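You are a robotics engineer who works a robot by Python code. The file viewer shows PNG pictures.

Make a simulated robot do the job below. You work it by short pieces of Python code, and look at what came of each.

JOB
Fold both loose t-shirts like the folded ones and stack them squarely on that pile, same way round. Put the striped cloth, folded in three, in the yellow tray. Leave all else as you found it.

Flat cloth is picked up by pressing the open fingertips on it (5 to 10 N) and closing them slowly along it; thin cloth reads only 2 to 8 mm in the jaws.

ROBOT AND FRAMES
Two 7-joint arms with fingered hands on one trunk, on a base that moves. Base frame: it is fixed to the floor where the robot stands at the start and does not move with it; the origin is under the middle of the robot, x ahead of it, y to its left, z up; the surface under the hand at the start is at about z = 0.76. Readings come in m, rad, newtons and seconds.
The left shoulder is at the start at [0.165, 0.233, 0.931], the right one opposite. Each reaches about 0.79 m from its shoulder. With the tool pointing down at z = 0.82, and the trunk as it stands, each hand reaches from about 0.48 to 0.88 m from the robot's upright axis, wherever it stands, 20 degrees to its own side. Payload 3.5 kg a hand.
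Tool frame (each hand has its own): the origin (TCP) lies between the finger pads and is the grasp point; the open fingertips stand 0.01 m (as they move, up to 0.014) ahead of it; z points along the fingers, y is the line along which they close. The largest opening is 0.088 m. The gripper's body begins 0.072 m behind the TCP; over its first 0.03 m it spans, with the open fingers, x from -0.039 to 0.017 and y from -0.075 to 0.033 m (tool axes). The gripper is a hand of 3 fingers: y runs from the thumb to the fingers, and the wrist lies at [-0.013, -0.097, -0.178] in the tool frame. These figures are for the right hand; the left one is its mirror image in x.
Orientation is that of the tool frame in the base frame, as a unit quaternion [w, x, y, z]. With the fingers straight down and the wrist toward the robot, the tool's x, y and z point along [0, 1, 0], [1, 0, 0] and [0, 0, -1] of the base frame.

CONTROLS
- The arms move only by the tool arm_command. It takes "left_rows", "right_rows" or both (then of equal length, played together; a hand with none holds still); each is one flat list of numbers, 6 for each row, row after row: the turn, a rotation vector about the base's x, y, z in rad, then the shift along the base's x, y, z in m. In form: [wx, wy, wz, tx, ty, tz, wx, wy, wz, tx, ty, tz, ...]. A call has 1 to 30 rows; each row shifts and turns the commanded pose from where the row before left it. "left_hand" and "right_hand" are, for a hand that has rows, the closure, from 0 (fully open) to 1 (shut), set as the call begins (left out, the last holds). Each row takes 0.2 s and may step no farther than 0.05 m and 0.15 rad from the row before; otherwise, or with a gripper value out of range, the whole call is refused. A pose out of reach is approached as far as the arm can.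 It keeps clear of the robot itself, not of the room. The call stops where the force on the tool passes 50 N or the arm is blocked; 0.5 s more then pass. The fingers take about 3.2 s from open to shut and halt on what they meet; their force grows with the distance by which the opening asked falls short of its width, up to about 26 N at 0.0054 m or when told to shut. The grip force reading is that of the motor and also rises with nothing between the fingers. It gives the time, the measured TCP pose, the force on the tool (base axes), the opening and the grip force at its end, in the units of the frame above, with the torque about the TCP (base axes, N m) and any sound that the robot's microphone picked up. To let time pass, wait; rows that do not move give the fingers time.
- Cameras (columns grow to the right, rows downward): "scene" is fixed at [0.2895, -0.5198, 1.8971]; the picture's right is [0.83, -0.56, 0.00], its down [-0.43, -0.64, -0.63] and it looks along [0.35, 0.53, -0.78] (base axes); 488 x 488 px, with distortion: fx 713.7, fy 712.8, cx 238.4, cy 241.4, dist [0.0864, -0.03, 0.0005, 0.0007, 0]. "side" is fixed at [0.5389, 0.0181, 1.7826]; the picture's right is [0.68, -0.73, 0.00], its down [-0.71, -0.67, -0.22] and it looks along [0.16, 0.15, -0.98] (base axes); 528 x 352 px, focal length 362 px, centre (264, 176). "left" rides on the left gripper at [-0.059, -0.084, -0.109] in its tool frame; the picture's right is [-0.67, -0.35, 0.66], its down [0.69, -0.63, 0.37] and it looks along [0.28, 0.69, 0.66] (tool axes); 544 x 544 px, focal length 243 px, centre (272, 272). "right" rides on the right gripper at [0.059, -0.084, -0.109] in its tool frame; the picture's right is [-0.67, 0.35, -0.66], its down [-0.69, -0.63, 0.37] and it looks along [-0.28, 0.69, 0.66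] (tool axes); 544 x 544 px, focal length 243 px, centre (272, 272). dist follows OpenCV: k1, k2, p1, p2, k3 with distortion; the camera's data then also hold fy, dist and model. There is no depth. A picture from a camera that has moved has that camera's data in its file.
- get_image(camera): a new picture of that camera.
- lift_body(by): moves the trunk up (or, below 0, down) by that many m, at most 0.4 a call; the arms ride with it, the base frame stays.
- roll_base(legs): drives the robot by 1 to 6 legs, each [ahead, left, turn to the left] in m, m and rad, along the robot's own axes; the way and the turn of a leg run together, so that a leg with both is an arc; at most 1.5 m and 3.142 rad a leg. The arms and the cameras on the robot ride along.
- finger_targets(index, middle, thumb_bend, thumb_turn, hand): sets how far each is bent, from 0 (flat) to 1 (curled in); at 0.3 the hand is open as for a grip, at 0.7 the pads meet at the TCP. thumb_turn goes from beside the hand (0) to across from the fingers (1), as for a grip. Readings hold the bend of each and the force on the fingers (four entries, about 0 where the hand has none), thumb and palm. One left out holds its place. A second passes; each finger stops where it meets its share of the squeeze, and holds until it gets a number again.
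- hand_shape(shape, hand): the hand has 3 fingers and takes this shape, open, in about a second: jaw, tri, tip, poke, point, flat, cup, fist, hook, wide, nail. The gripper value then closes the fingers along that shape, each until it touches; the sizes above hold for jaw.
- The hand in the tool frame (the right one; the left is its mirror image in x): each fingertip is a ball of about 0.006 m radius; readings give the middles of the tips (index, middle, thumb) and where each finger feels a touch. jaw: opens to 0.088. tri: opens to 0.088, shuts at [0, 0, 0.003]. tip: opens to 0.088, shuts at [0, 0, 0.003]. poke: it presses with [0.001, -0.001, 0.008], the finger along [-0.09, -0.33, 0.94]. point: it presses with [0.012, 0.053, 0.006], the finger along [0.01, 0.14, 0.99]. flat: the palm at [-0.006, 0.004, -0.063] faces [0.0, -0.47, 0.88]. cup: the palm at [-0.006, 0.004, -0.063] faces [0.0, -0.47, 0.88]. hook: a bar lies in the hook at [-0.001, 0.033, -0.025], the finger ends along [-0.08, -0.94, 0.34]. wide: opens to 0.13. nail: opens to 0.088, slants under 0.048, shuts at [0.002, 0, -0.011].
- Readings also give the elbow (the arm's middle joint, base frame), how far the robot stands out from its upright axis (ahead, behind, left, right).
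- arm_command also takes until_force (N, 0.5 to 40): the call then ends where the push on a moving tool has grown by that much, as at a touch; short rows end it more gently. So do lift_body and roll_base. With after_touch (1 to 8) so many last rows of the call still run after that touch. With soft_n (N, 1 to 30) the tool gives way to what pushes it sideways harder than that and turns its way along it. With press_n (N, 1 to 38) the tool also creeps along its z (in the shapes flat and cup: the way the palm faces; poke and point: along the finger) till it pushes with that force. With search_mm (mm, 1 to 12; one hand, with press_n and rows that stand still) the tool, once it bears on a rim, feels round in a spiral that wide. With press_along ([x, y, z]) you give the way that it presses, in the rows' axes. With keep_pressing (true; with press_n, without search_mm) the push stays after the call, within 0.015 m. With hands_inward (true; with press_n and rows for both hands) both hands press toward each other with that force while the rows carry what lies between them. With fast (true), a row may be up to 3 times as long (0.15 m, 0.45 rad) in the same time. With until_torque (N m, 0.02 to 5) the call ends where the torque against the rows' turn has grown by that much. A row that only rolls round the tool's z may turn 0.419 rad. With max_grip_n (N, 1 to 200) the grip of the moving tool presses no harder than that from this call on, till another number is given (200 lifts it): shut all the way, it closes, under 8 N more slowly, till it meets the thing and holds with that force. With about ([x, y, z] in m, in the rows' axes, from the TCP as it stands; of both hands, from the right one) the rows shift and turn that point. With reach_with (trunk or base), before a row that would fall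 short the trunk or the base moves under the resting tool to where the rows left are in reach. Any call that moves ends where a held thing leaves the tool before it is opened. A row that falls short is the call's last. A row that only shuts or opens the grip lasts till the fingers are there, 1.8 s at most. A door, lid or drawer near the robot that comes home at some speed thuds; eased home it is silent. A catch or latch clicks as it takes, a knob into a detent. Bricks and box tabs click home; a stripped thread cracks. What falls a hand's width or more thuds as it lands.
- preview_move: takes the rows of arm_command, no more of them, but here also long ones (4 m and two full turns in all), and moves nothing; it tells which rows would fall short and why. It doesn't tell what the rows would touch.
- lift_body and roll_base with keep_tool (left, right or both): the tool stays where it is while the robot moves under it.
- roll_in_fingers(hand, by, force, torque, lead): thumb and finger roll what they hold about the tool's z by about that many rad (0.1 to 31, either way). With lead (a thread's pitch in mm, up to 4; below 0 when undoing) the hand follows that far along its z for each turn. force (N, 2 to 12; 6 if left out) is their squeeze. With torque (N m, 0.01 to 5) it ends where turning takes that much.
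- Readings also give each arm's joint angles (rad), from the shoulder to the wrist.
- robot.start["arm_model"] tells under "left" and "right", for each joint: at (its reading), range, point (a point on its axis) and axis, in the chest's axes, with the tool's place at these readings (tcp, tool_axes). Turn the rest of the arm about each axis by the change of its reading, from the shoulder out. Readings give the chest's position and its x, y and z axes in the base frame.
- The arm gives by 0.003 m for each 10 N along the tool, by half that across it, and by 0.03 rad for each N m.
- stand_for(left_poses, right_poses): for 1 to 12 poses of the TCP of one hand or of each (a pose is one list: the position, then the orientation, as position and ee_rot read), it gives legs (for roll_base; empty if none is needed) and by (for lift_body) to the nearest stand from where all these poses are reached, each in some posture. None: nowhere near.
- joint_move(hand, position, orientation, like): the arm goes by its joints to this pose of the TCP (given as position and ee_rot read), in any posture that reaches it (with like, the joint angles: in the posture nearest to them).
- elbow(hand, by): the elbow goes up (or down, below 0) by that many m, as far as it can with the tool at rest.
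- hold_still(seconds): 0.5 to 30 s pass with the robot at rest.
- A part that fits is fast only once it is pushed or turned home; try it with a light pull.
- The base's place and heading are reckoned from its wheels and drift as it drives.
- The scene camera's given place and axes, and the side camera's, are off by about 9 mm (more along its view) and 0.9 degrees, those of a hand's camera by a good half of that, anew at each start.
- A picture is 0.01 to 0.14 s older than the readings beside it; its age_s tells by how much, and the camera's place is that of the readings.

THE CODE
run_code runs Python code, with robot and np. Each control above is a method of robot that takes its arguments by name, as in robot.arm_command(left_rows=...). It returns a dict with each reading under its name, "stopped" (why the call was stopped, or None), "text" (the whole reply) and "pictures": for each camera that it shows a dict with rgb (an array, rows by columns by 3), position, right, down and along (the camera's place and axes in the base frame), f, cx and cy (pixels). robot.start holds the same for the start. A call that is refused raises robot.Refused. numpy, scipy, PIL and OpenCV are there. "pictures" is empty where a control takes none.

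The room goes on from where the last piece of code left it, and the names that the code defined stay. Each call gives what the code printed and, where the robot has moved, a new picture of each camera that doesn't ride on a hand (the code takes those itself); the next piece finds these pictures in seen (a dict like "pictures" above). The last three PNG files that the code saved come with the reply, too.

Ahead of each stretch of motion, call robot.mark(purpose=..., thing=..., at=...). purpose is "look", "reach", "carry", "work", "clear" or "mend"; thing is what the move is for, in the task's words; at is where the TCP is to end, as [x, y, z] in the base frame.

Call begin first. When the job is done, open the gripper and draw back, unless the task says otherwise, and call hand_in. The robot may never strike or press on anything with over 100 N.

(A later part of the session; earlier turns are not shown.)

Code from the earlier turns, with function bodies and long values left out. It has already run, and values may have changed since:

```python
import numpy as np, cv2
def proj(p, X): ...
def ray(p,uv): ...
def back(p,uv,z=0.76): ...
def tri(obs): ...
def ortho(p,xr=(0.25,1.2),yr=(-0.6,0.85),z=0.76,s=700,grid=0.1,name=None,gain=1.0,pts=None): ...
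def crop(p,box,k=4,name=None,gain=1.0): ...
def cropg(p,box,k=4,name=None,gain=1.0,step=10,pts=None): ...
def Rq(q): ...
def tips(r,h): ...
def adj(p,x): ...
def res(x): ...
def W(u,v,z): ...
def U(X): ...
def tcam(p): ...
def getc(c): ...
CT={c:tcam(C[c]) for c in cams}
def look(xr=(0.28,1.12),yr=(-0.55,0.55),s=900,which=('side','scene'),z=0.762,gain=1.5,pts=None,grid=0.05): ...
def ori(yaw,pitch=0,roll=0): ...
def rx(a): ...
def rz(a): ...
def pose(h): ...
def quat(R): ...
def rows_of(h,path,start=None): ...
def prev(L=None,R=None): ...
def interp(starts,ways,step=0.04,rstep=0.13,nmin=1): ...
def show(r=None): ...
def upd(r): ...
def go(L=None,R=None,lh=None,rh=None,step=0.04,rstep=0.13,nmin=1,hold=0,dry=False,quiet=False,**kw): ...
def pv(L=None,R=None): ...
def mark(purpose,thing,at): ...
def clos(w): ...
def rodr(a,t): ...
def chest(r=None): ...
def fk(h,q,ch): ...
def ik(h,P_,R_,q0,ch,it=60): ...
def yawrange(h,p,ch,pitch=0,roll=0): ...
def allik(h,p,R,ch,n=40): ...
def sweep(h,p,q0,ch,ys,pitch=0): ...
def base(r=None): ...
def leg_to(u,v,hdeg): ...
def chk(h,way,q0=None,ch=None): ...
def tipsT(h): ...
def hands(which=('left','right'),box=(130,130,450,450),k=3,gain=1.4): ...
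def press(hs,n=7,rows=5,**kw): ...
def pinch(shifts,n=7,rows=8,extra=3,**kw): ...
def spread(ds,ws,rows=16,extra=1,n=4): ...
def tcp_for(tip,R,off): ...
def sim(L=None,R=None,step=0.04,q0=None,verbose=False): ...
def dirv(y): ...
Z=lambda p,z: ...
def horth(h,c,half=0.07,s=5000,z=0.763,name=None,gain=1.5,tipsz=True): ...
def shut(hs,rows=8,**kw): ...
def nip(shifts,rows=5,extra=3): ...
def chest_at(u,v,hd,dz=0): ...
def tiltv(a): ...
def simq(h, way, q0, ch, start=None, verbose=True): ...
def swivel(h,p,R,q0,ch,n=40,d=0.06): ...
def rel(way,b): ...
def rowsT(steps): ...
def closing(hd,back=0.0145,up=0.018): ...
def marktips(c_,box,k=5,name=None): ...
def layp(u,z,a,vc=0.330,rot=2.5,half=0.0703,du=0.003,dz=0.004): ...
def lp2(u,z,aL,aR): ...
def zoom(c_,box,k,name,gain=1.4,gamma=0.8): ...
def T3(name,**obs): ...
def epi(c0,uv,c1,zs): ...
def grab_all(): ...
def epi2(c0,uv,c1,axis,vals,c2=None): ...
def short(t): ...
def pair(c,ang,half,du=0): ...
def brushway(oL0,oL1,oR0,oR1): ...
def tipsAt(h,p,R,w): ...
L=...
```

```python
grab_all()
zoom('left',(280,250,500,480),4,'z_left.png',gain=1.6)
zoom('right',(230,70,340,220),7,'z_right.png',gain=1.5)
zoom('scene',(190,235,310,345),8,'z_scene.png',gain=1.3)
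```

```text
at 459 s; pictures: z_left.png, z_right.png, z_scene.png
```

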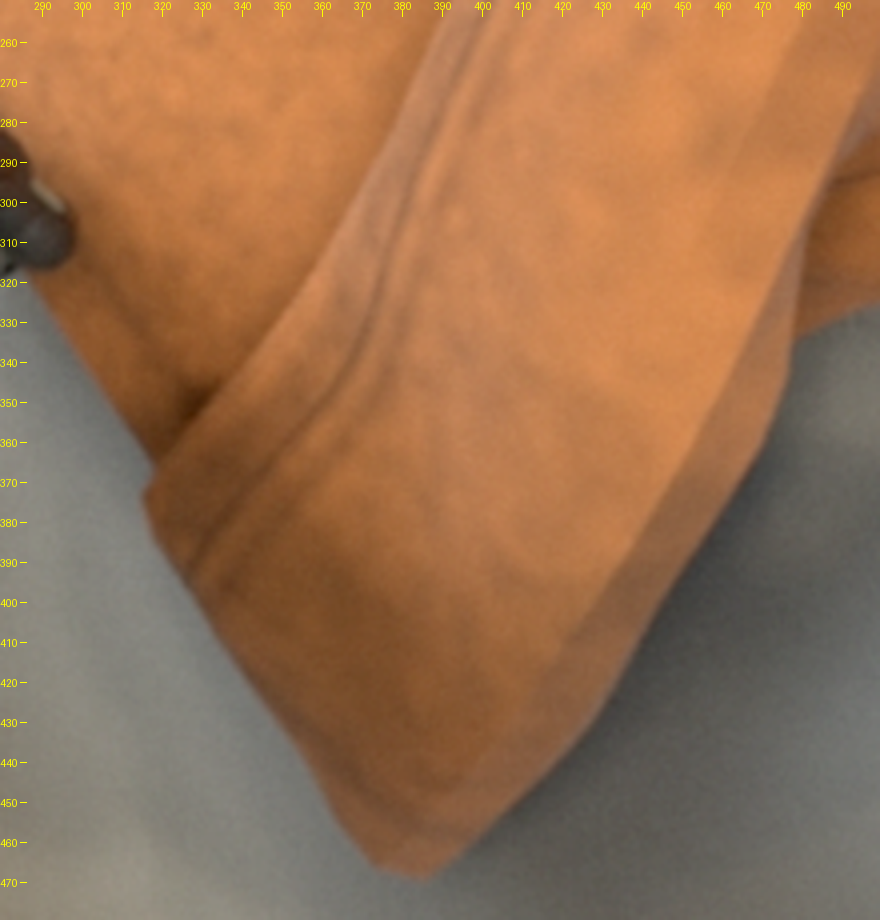

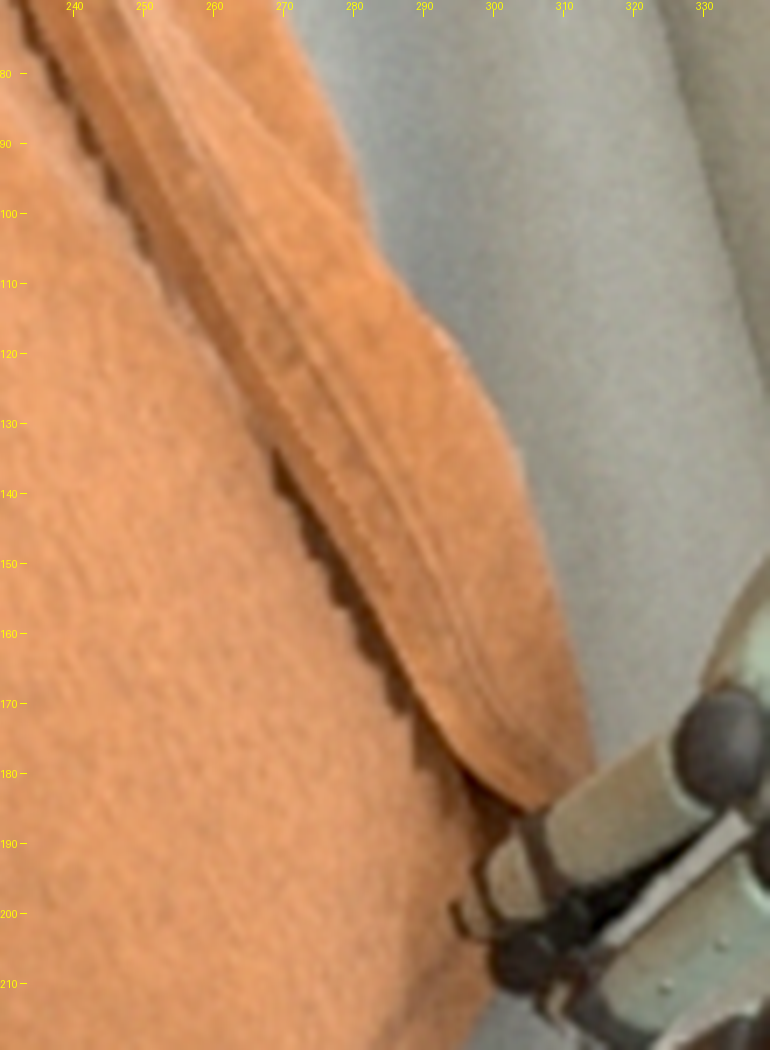

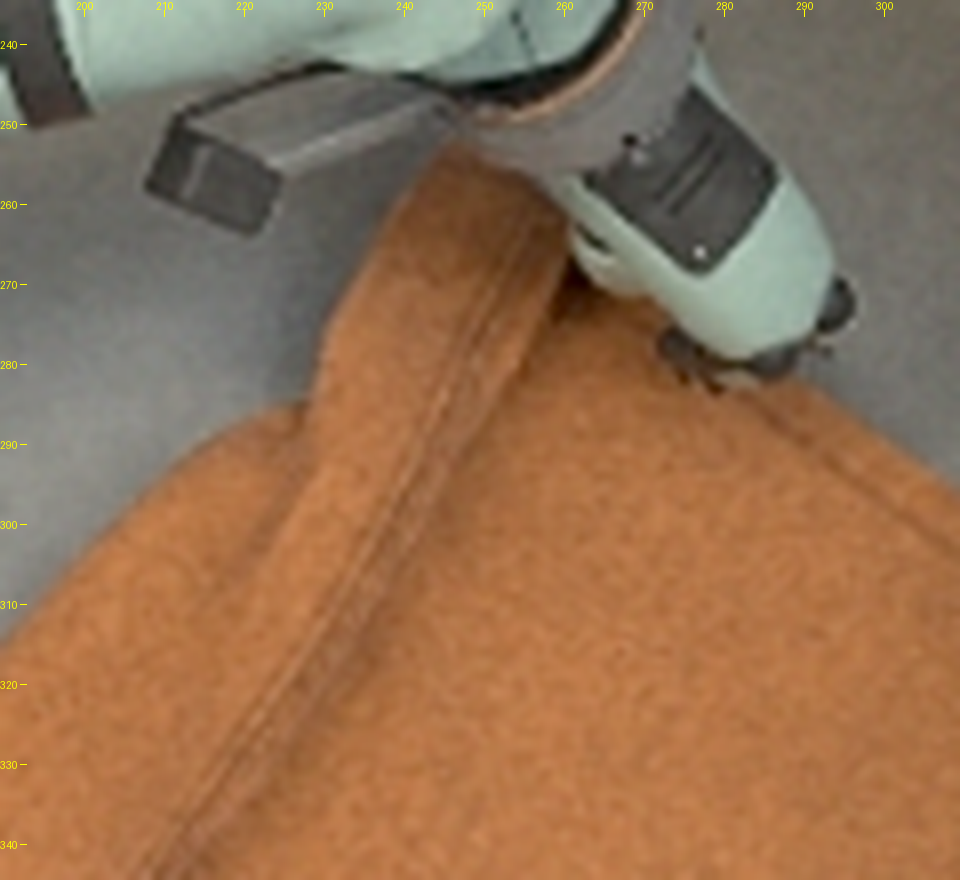

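```python
def curve3(c0,pts0,c1,poly1,zs=np.arange(0.755,0.81,0.0005)):
    poly1=np.array(poly1,float)
    dense=np.concatenate([np.linspace(poly1[i],poly1[i+1],60) for i in range(len(poly1)-1)])
    for uv in pts0:
        Xs=np.array([back(CT[c0],np.array(uv,float),z) for z in zs]); P=proj(CT[c1],Xs)
        d=np.linalg.norm(P[:,None]-dense[None],axis=2).min(1); i=d.argmin(); print(uv,np.round(Xs[i],4),round(d[i],1))
edgeL=[(315,373),(330,352),(345,333),(358,316),(370,295),(380,275),(388,255)]
edgeR=[(312,189),(305,185),(297,180),(290,171),(280,152),(270,134),(258,116),(245,93),(234,72)]
curve3('left',edgeL,'right',edgeR)
print('stitch')
curve3('left',[(327,393),(345,365),(362,345),(372,325),(378,305),(386,285),(398,256)],'right',[(310,182),(302,175),(296,163),(291,150),(283,135),(271,117),(259,98),(248,75)])
print('outer')
for uv in [(385,469),(420,440),(445,398),(470,360),(478,335)]:
    print(uv,[np.round(back(CT['left'],np.array(uv,float),z),3).tolist() for z in (0.765,0.775,0.785)])
```

```text
(315, 373) [ 0.8481 -0.0218  0.7865] 1.9
(330, 352) [ 0.8382 -0.0258  0.7795] 0.2
(345, 333) [ 0.8285 -0.029   0.773 ] 0.1
(358, 316) [ 0.818  -0.0314  0.7705] 0.1
(370, 295) [ 0.8061 -0.0349  0.77  ] 0.2
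(380, 275) [ 0.796  -0.0383  0.77  ] 0.2
(388, 255) [ 0.7873 -0.042   0.77  ] 0.2
stitch
(327, 393) [ 0.8457 -0.0117  0.789 ] 7.1
(345, 365) [ 0.8337 -0.017   0.781 ] 0.1
(362, 345) [ 0.8215 -0.0197  0.7775] 0.2
(372, 325) [ 0.8109 -0.0236  0.7775] 0.1
(378, 305) [ 0.8017 -0.0279  0.779 ] 0.2
(386, 285) [ 0.7928 -0.0315  0.78  ] 0.2
(398, 256) [ 0.7815 -0.0364  0.78  ] 0.1
outer
(385, 469) [[0.865, 0.03, 0.765], [0.855, 0.027, 0.775], [0.845, 0.023, 0.785]]
(420, 440) [[0.837, 0.024, 0.765], [0.829, 0.02, 0.775], [0.821, 0.017, 0.785]]
(445, 398) [[0.814, 0.013, 0.765], [0.808, 0.011, 0.775], [0.803, 0.009, 0.785]]
(470, 360) [[0.796, 0.006, 0.765], [0.792, 0.004, 0.775], [0.788, 0.002, 0.785]]
(478, 335) [[0.787, -0.0, 0.765], [0.784, -0.001, 0.775], [0.781, -0.002, 0.785]]
at 459 s; pictures: none, as the robot has not moved
```

```python
for roll in (8,12,16):
    Rn=ori(-105,-20,roll)
    p=np.array([0.836,-0.020,0.782])
    print(roll,np.round(tipsAt('left',p,Rn,0.032),3).tolist())
    sim(L=[((0.848,-0.048,0.803),ori(-95,-18,20)),((0.836,-0.022,0.806),Rn),(p,Rn),((0.842,-0.01,0.785),Rn),((0.85,-0.035,0.795),ori(-95,-18,18)),((0.856,-0.058,0.785),ori(-90,-18,20))])
```

```text
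8 [[0.827, -0.039, 0.771], [0.841, -0.042, 0.773], [0.841, 0.002, 0.787]]
 left: maxerr 0.021 elbow zmin 0.949 v[0.06,0.10] end [0.52 0.06 0.96] wrist zmin 0.98 zmax 1.00 umax 0.81 vmax 0.03 qend [ 2.1   0.24 -1.01  0.19  1.9  -1.45 -0.85] q4[0.19,0.47]
9 rows: left hand would fall short: row 3, 4 (row 3: the arm is stretched; short by 0.01 m and 0.087 rad; another posture of the arm reaches the last pose; with reach_with the robot looks for a place from which the rows are in reach)
12 [[0.828, -0.039, 0.771], [0.841, -0.042, 0.774], [0.841, 0.002, 0.787]]
 left: maxerr 0.010 elbow zmin 0.949 v[0.06,0.10] end [0.52 0.06 0.96] wrist zmin 0.98 zmax 1.00 umax 0.81 vmax 0.03 qend [ 2.09  0.24 -0.94  0.19  1.84 -1.46 -0.85] q4[0.19,0.47]
8 rows: left hand would fall short: row 3 (row 3: the arm is stretched; short by 0.01 m and 0.087 rad; another posture of the arm reaches the last pose; with reach_with the robot looks for a place from which the rows are in reach)
16 [[0.829, -0.039, 0.771], [0.842, -0.042, 0.774], [0.84, 0.002, 0.787]]
 left: maxerr 0.002 elbow zmin 0.939 v[0.06,0.12] end [0.52 0.06 0.96] wrist zmin 0.98 zmax 1.00 umax 0.81 vmax 0.03 qend [ 2.09  0.24 -0.89  0.19  1.79 -1.47 -0.85] q4[0.19,0.48]
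8 rows: every row is in reach
at 460 s; pictures: scene, side
```

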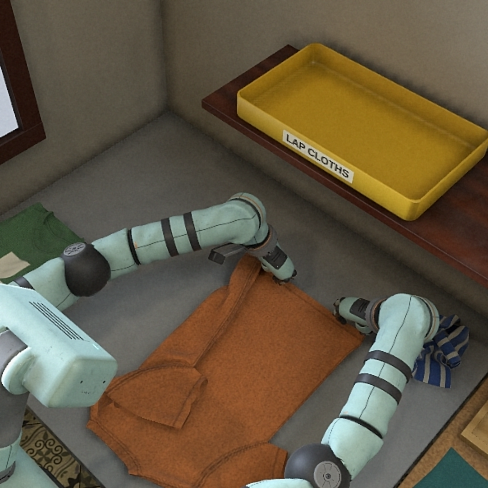

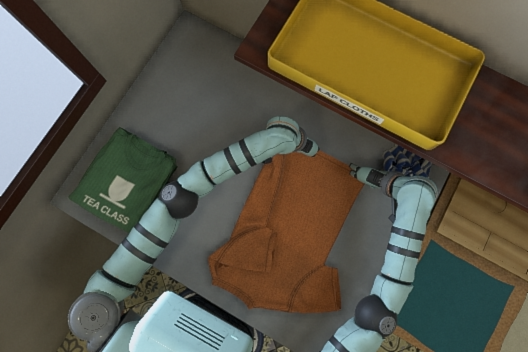

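```python
Rn=ori(-80,-16,14)
p=np.array([0.833,-0.020,0.780])
print(np.round(tipsAt('left',p,Rn,0.032),3).tolist())
L=[((0.849,-0.052,0.803),ori(-86,-16,20)),((0.833,-0.022,0.803),Rn)]
sim(L=L+[(p,Rn),((0.832,-0.01,0.785),Rn),((0.845,-0.035,0.795),ori(-85,-18,18)),((0.852,-0.058,0.785),ori(-88,-18,22))])
mark('mend','orange t-shirt, left flap edge',tuple(p))
go(L=L,lh=clos(0.032),nmin=4)
hands(('left',),box=(180,180,480,480),k=3)
hands(('right',),box=(220,90,380,250),k=6)
```

```text
[[0.834, -0.041, 0.77], [0.847, -0.039, 0.773], [0.828, 0.002, 0.783]]
 left: maxerr 0.000 elbow zmin 0.928 v[0.11,0.15] end [0.53 0.11 0.94] wrist zmin 0.97 zmax 1.00 umax 0.79 vmax 0.03 qend [ 1.99  0.36 -0.91  0.55  1.72 -1.48 -0.62] q4[0.54,0.71]
7 rows: every row is in reach
t=462.5 stopped=None
 left: p=[ 0.8328 -0.0213  0.8033] F=[0.8 0.1 1.2] w=0.0326 g=0.0 ff=[0.0, 0.1, 0.1, 0.1, 0.0, 0.0] elb=[0.534 0.144 0.942] q=[ 1.97  0.49 -0.87  0.7   1.84 -1.68 -0.36]
 right: p=[ 0.8492 -0.2426  0.8026] F=[ 0.7  0.2 -0.2] w=0.0275 g=0.1 ff=[0.0, 0.0, 0.1, 0.1, 0.1, 0.1] elb=[ 0.526 -0.395  0.929] q=[ 1.84  0.76 -0.83  0.66  2.32 -1.62 -0.99] ["left joints allow a turn about the tool's z of: [0.0, -2.269]", 'stops so far: 1']
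at 463 s; pictures: scene, side, h_left.png, h_right.png
```

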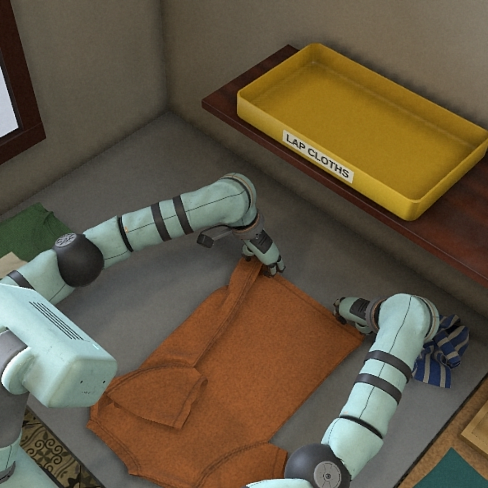

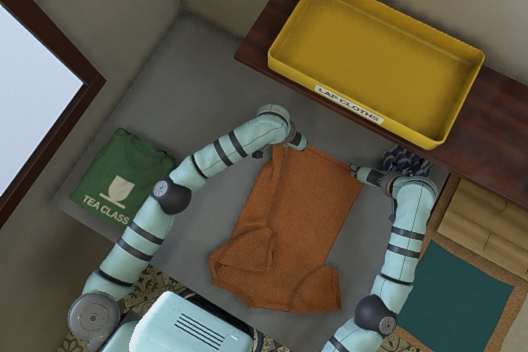

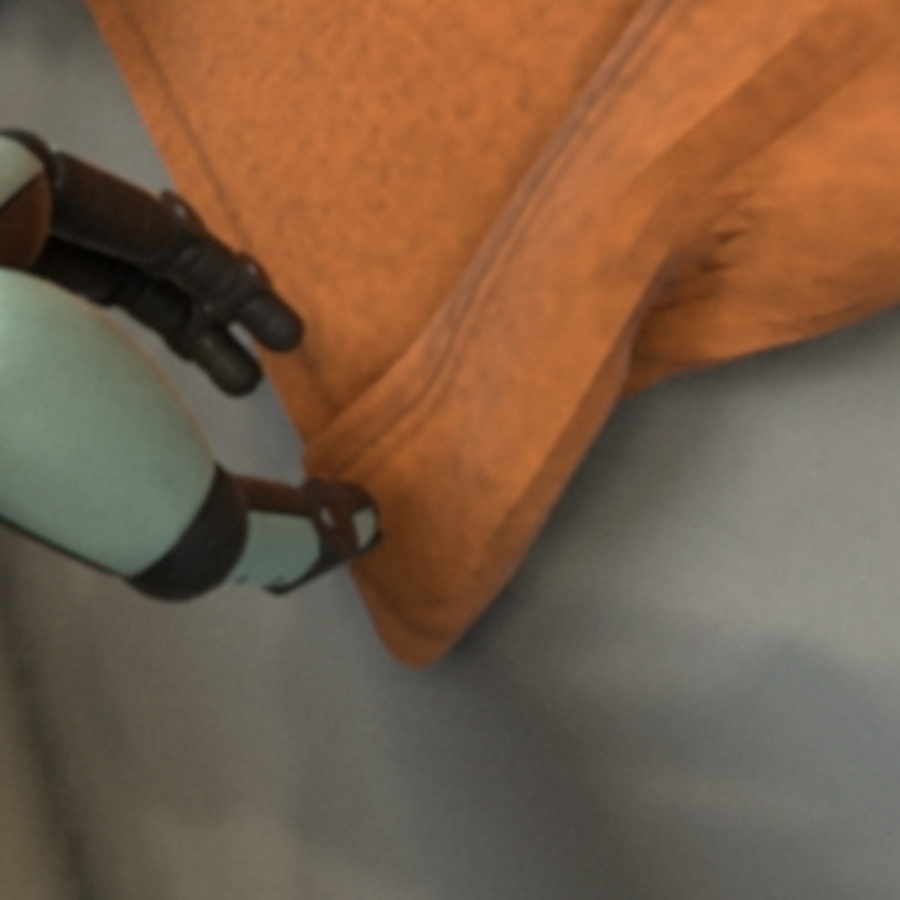

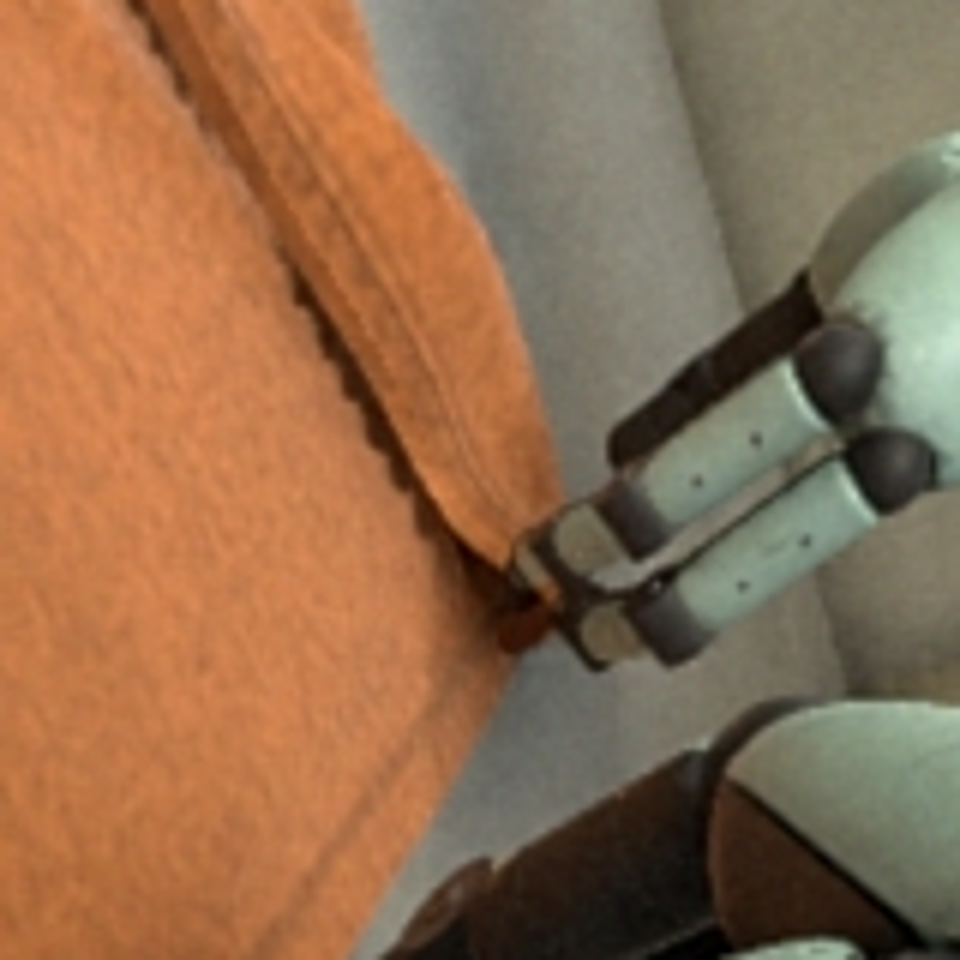

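```python
go(L=[((0.832,-0.019,0.7815),Rn)],step=0.012,quiet=True)
nip({'left':(-0.001,0.006,-0.001)},rows=5,extra=3)
hands(('left',),box=(180,180,480,480),k=3)
hands(('right',),box=(220,90,380,250),k=6)
```

```text
t=465.5 stopped=None
 left: p=[ 0.8307 -0.0132  0.7808] F=[0.4 0.2 0.6] w=0.0000 g=25.7 ff=[0.0, 0.1, 0.1, 0.0, 0.0, 0.0] elb=[0.534 0.161 0.925] q=[ 1.9   0.52 -0.87  0.78  1.81 -1.64 -0.34]
 right: p=[ 0.8492 -0.2424  0.8027] F=[ 0.8 -0.2 -0.1] w=0.0275 g=0.2 ff=[0.1, 0.0, 0.1, 0.1, 0.1, 0.1] elb=[ 0.526 -0.395  0.929] q=[ 1.84  0.76 -0.83  0.66  2.32 -1.62 -0.99] ["left joints allow a turn about the tool's z of: [0.175, -2.443]", 'stops so far: 1']
at 466 s; pictures: scene, side, h_left.png, h_right.png
```

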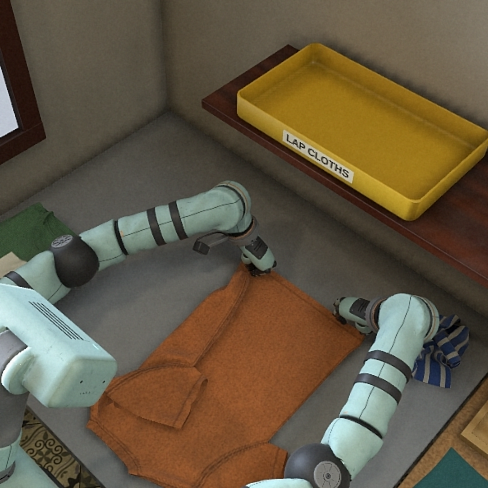

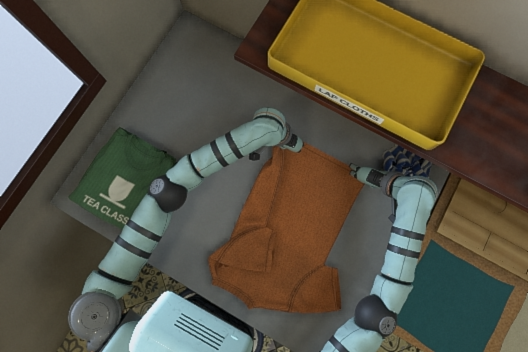

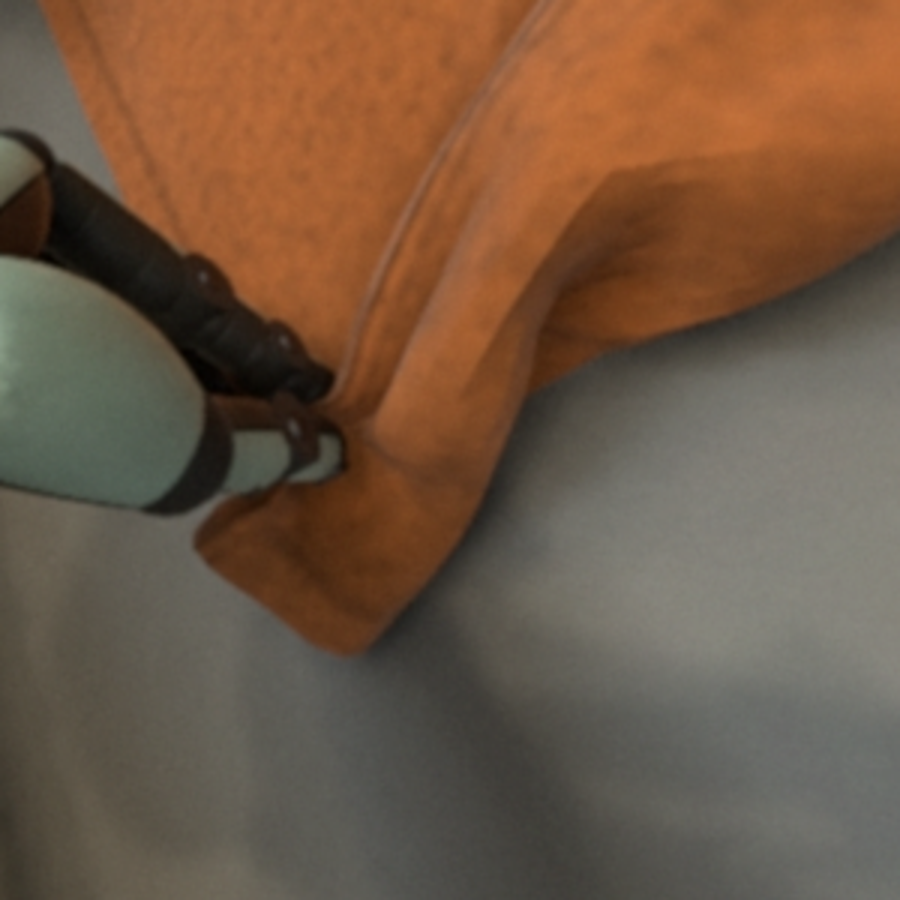

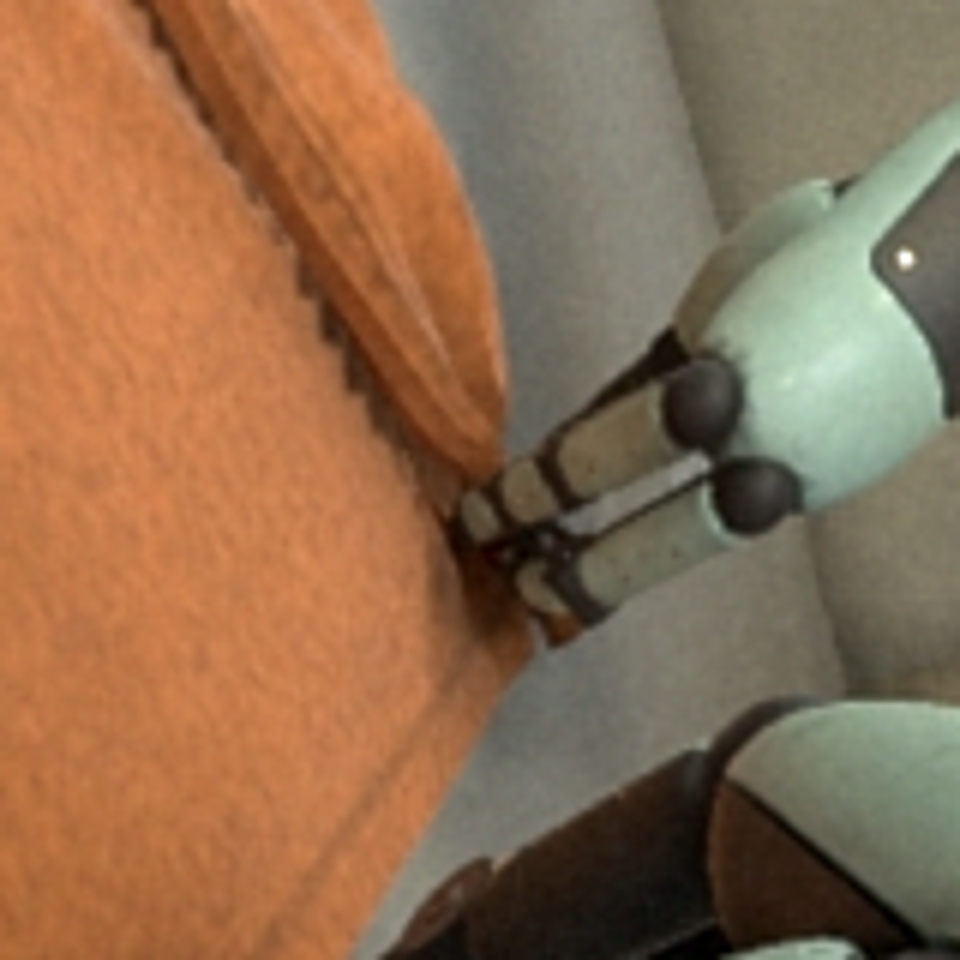

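```python
go(L=[((0.834,-0.032,0.792),ori(-83,-18,16)),((0.837,-0.053,0.784),ori(-87,-20,19))],step=0.012)
look((0.33,0.98),(-0.47,0.2),s=1400,which=('scene',))
hands(('left',),box=(180,130,530,480),k=3)
hands(('right',),box=(200,70,380,250),k=5)
```

```text
t=466.9 stopped=None
 left: p=[ 0.8375 -0.0536  0.784 ] F=[-1.   0.5  1.1] w=0.0000 g=26.5 ff=[0.0, 0.1, 0.0, 0.1, 0.0, 0.0] elb=[0.534 0.121 0.933] q=[ 1.96  0.4  -0.89  0.67  1.73 -1.59 -0.47]
 right: p=[ 0.8493 -0.2426  0.8026] F=[ 0.6 -0.1  0. ] w=0.0275 g=0.1 ff=[0.1, 0.1, 0.1, 0.1, 0.0, 0.0] elb=[ 0.526 -0.395  0.929] q=[ 1.84  0.76 -0.83  0.66  2.32 -1.62 -0.99] ["left joints allow a turn about the tool's z of: [0.0, -2.269]", 'stops so far: 1']
at 467 s; pictures: scene, side, o_scene.png, h_left.png, h_right.png
```

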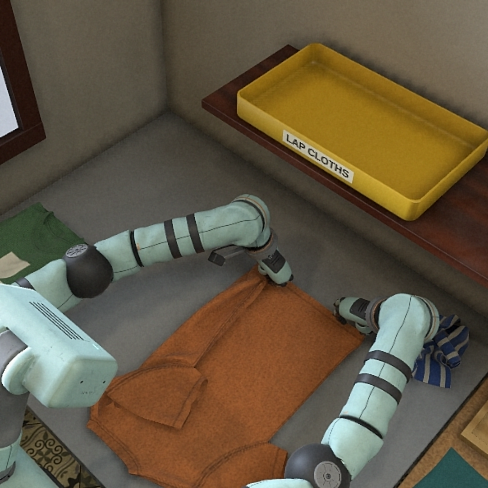

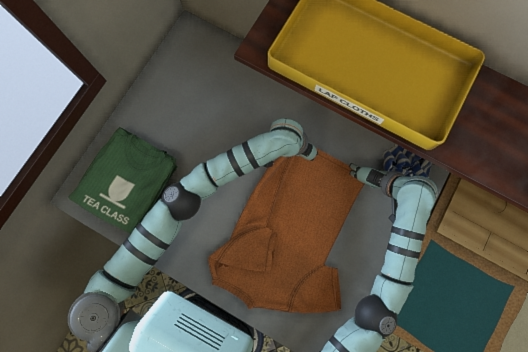

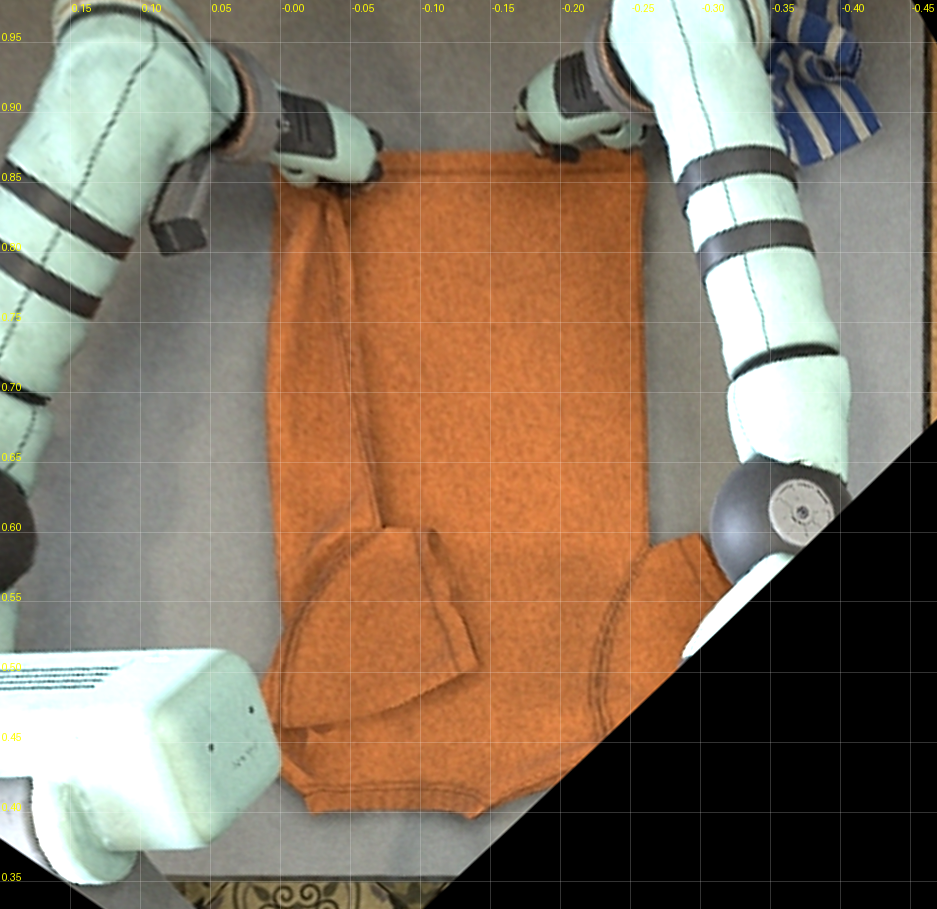

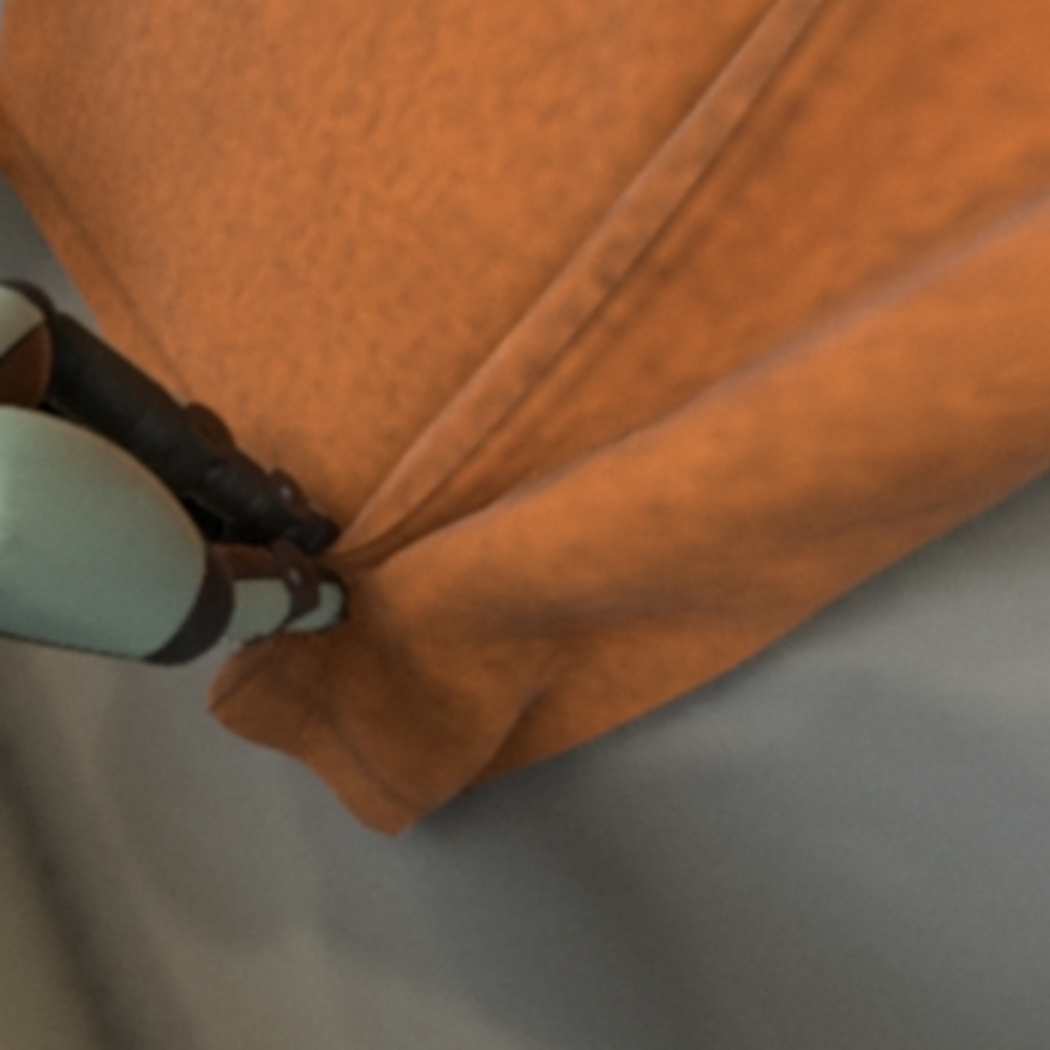

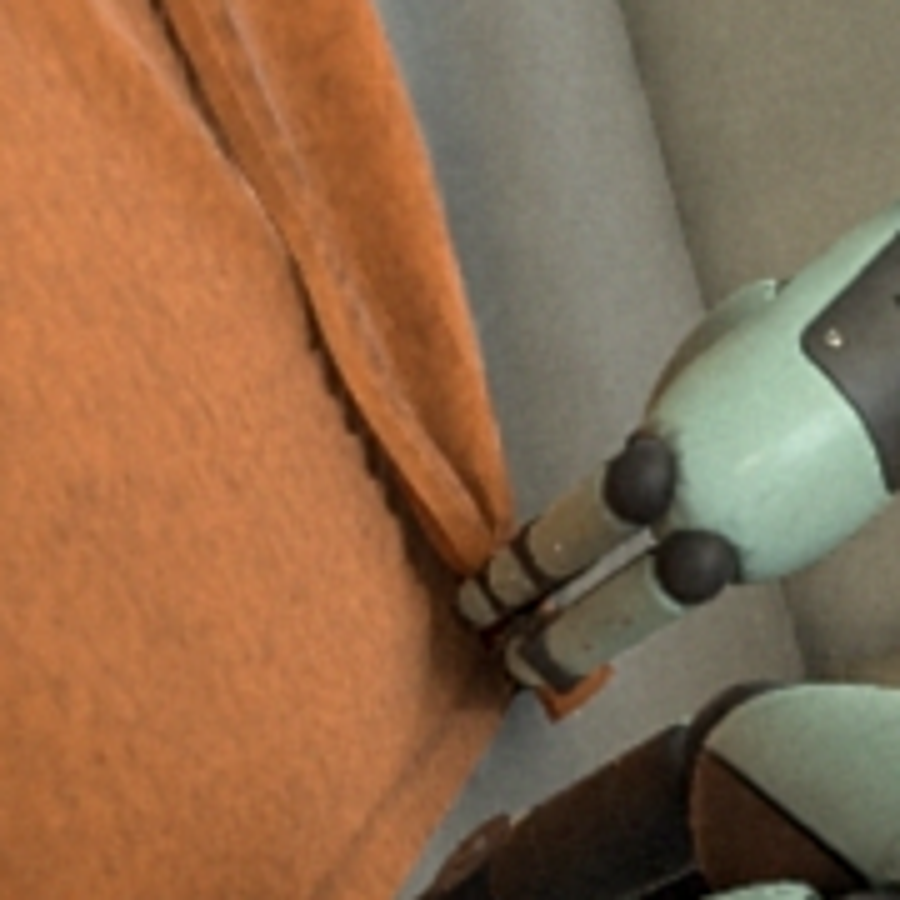

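```python
mark('clear','orange t-shirt, left side fold',(0.837,-0.072,0.785))
go(L=[((0.837,-0.072,0.785),ori(-87,4,17))],lh=clos(0.042),nmin=8)
hands(('left',),box=(180,130,530,480),k=3)
hands(('right',),box=(200,70,380,250),k=5)
```

```text
t=468.9 stopped=None
 left: p=[ 0.8373 -0.0717  0.7843] F=[0.1 0.2 0.5] w=0.0418 g=0.0 ff=[0.0, 0.0, 0.1, 0.0, 0.0, 0.1] elb=[0.534 0.159 0.903] q=[ 1.83  0.49 -0.74  0.75  1.95 -1.42 -0.72]
 right: p=[ 0.8493 -0.2423  0.8026] F=[0.3 0.  0. ] w=0.0275 g=0.1 ff=[0.1, 0.0, 0.0, 0.0, 0.0, 0.0] elb=[ 0.526 -0.395  0.928] q=[ 1.84  0.76 -0.83  0.66  2.32 -1.62 -0.99] ["left joints allow a turn about the tool's z of: [0.175, -2.618]", 'stops so far: 1']
at 469 s; pictures: scene, side, h_left.png, h_right.png
```

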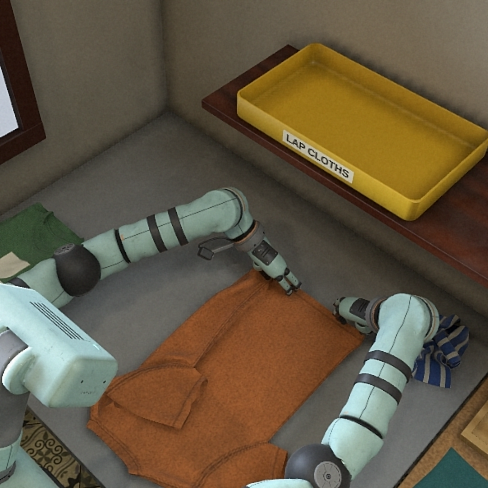

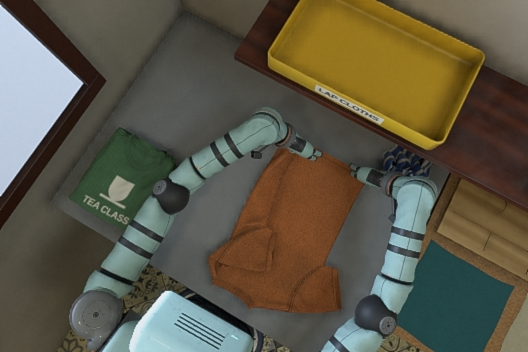

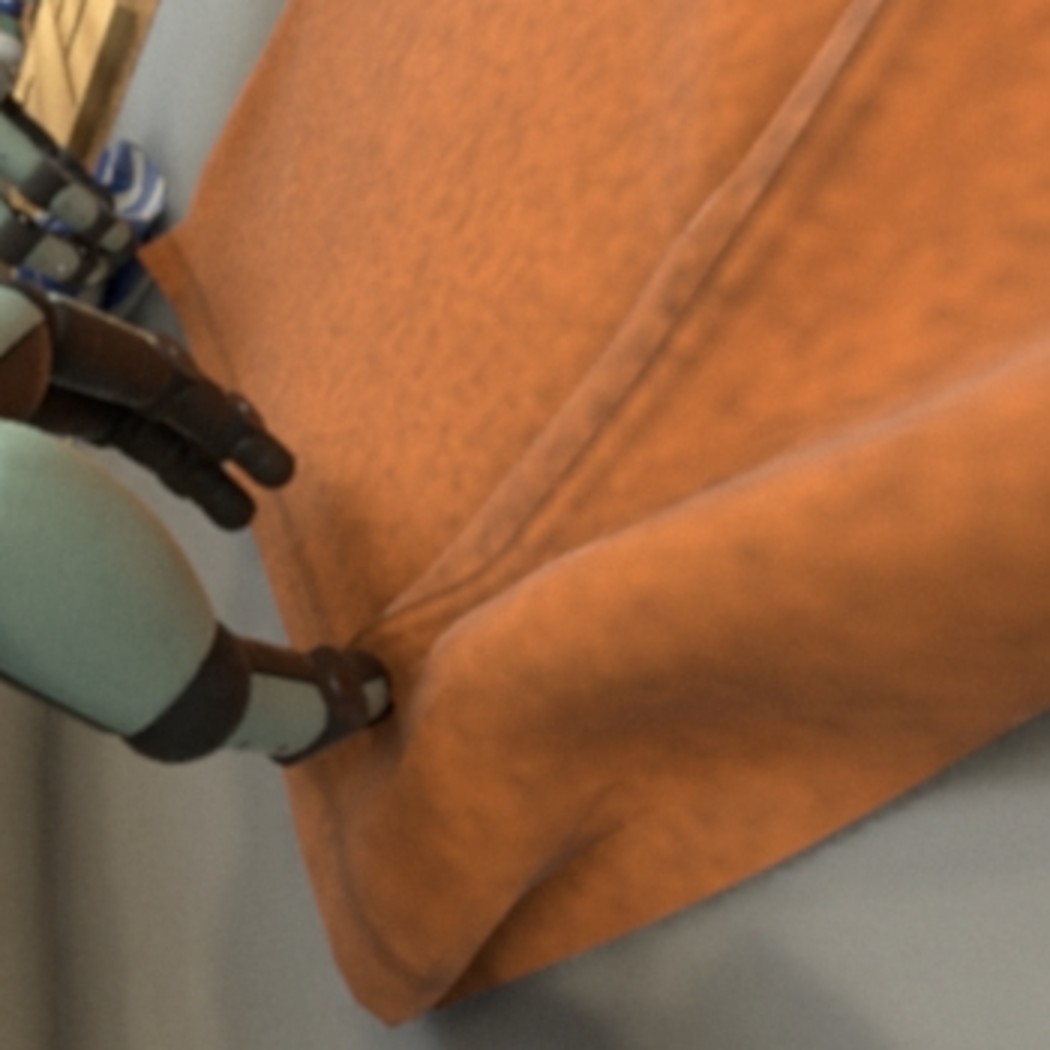

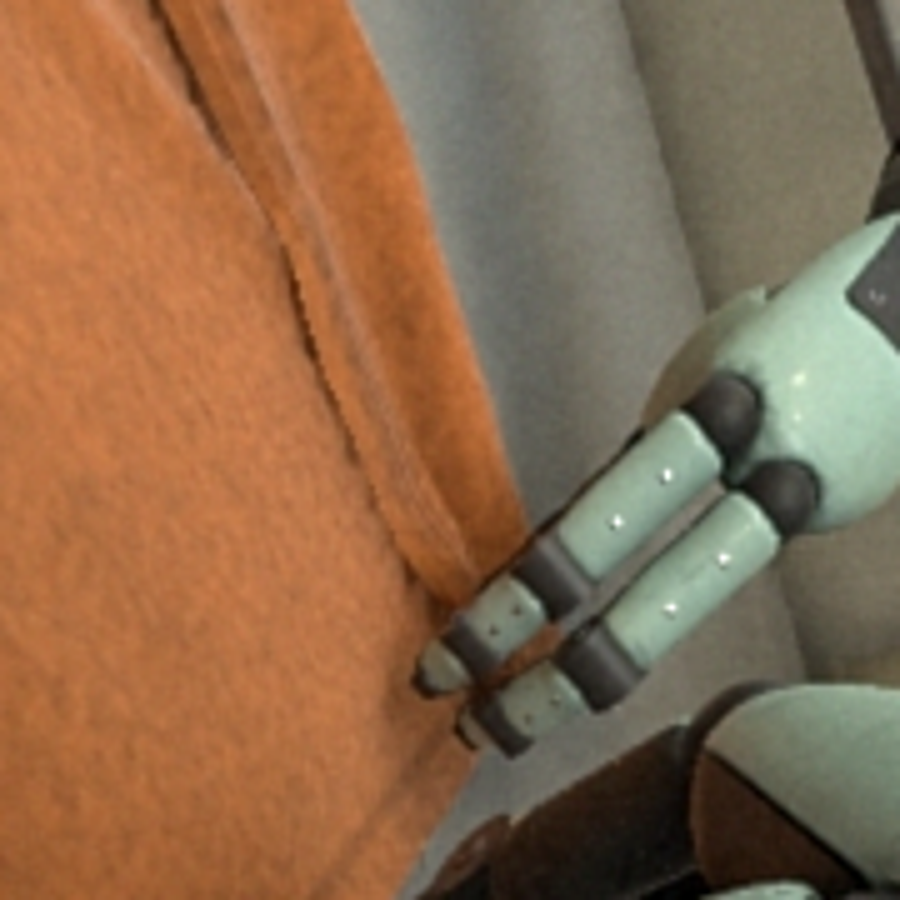

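```python
look((0.35,0.70),(-0.45,-0.10),s=2600,which=('side',))
RL1=ori(-62,0,0)
L=[((0.835,-0.098,0.797),ori(-87,6,16)),((0.78,-0.13,0.84),ori(-80,4,10)),((0.64,-0.24,0.85),ori(-70,0,3)),((0.515,-0.335,0.80),RL1)]
sim(L=L)
sim(L=L[:2])
sim(L=L[:3])
```

```text
left: maxerr 0.000 elbow zmin 0.914 v[0.04,0.16] end [0.52 0.04 0.95] wrist zmin 0.96 zmax 1.03 umax 0.79 vmax 0.02 qend [ 2.11  0.17 -1.2   1.53  1.56 -1.4   1.18] q4[0.61,1.53]
13 rows: every row is in reach
 left: maxerr 0.000 elbow zmin 0.914 v[0.13,0.15] end [0.54 0.15 0.92] wrist zmin 0.96 zmax 1.01 umax 0.79 vmax 0.02 qend [ 1.91  0.5  -0.82  0.98  1.93 -1.45 -0.23] q4[0.61,0.98]
3 rows: every row is in reach
 left: maxerr 0.000 elbow zmin 0.914 v[0.12,0.16] end [0.54 0.12 0.95] wrist zmin 0.96 zmax 1.03 umax 0.79 vmax 0.02 qend [ 2.03  0.42 -1.02  1.39  1.8  -1.45  0.58] q4[0.61,1.39]
8 rows: every row is in reach
at 469 s; pictures: scene, side, o_side.png
```

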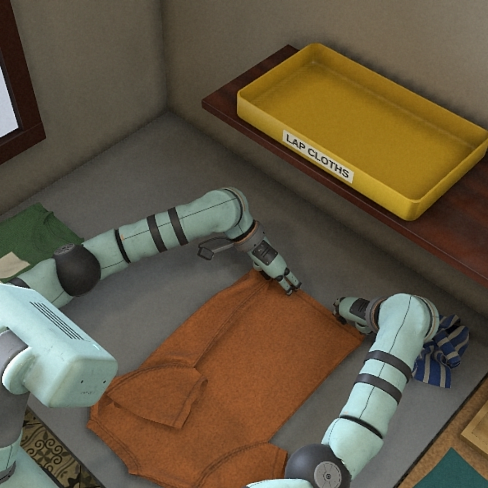

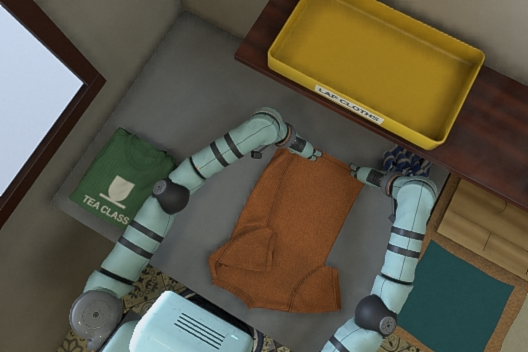

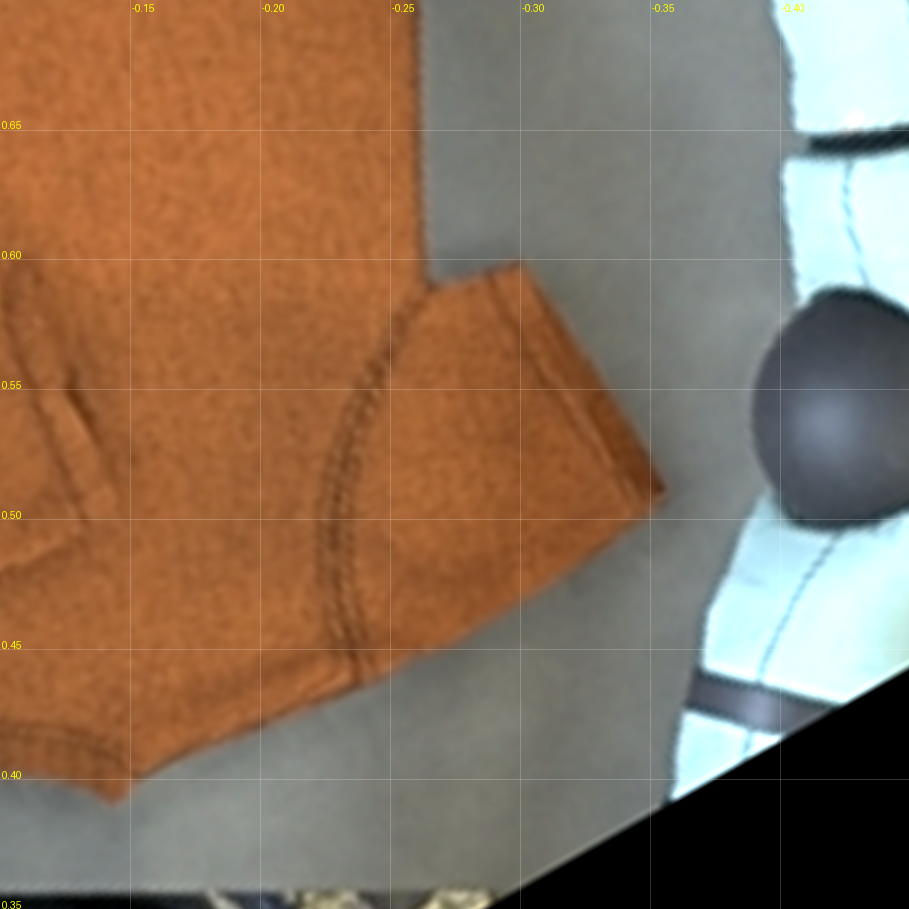

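```python
mark('reach','orange t-shirt, right sleeve',(0.517,-0.333,0.772))
go(L=[((0.835,-0.094,0.794),ori(-87,6,16)),((0.80,-0.118,0.83),ori(-82,4,12))],lh=clos(0.028),step=0.02)
hands(('right',),box=(150,20,400,270),k=4)
```

```text
t=470.5 stopped=None
 left: p=[ 0.7996 -0.1182  0.8306] F=[ 0.7  0.5 -0.5] w=0.0284 g=0.0 ff=[0.0, 0.0, 0.0, 0.0, 0.0, 0.0] elb=[0.535 0.155 0.922] q=[ 1.9   0.5  -0.78  0.93  1.92 -1.45 -0.35]
 right: p=[ 0.8493 -0.2424  0.8023] F=[0.3 0.3 0.1] w=0.0275 g=0.1 ff=[0.1, 0.0, 0.1, 0.1, 0.1, 0.0] elb=[ 0.526 -0.395  0.928] q=[ 1.84  0.76 -0.83  0.66  2.32 -1.62 -0.99] ["left joints allow a turn about the tool's z of: [0.349, -2.443]", 'stops so far: 1']
at 471 s; pictures: scene, side, h_right.png
```

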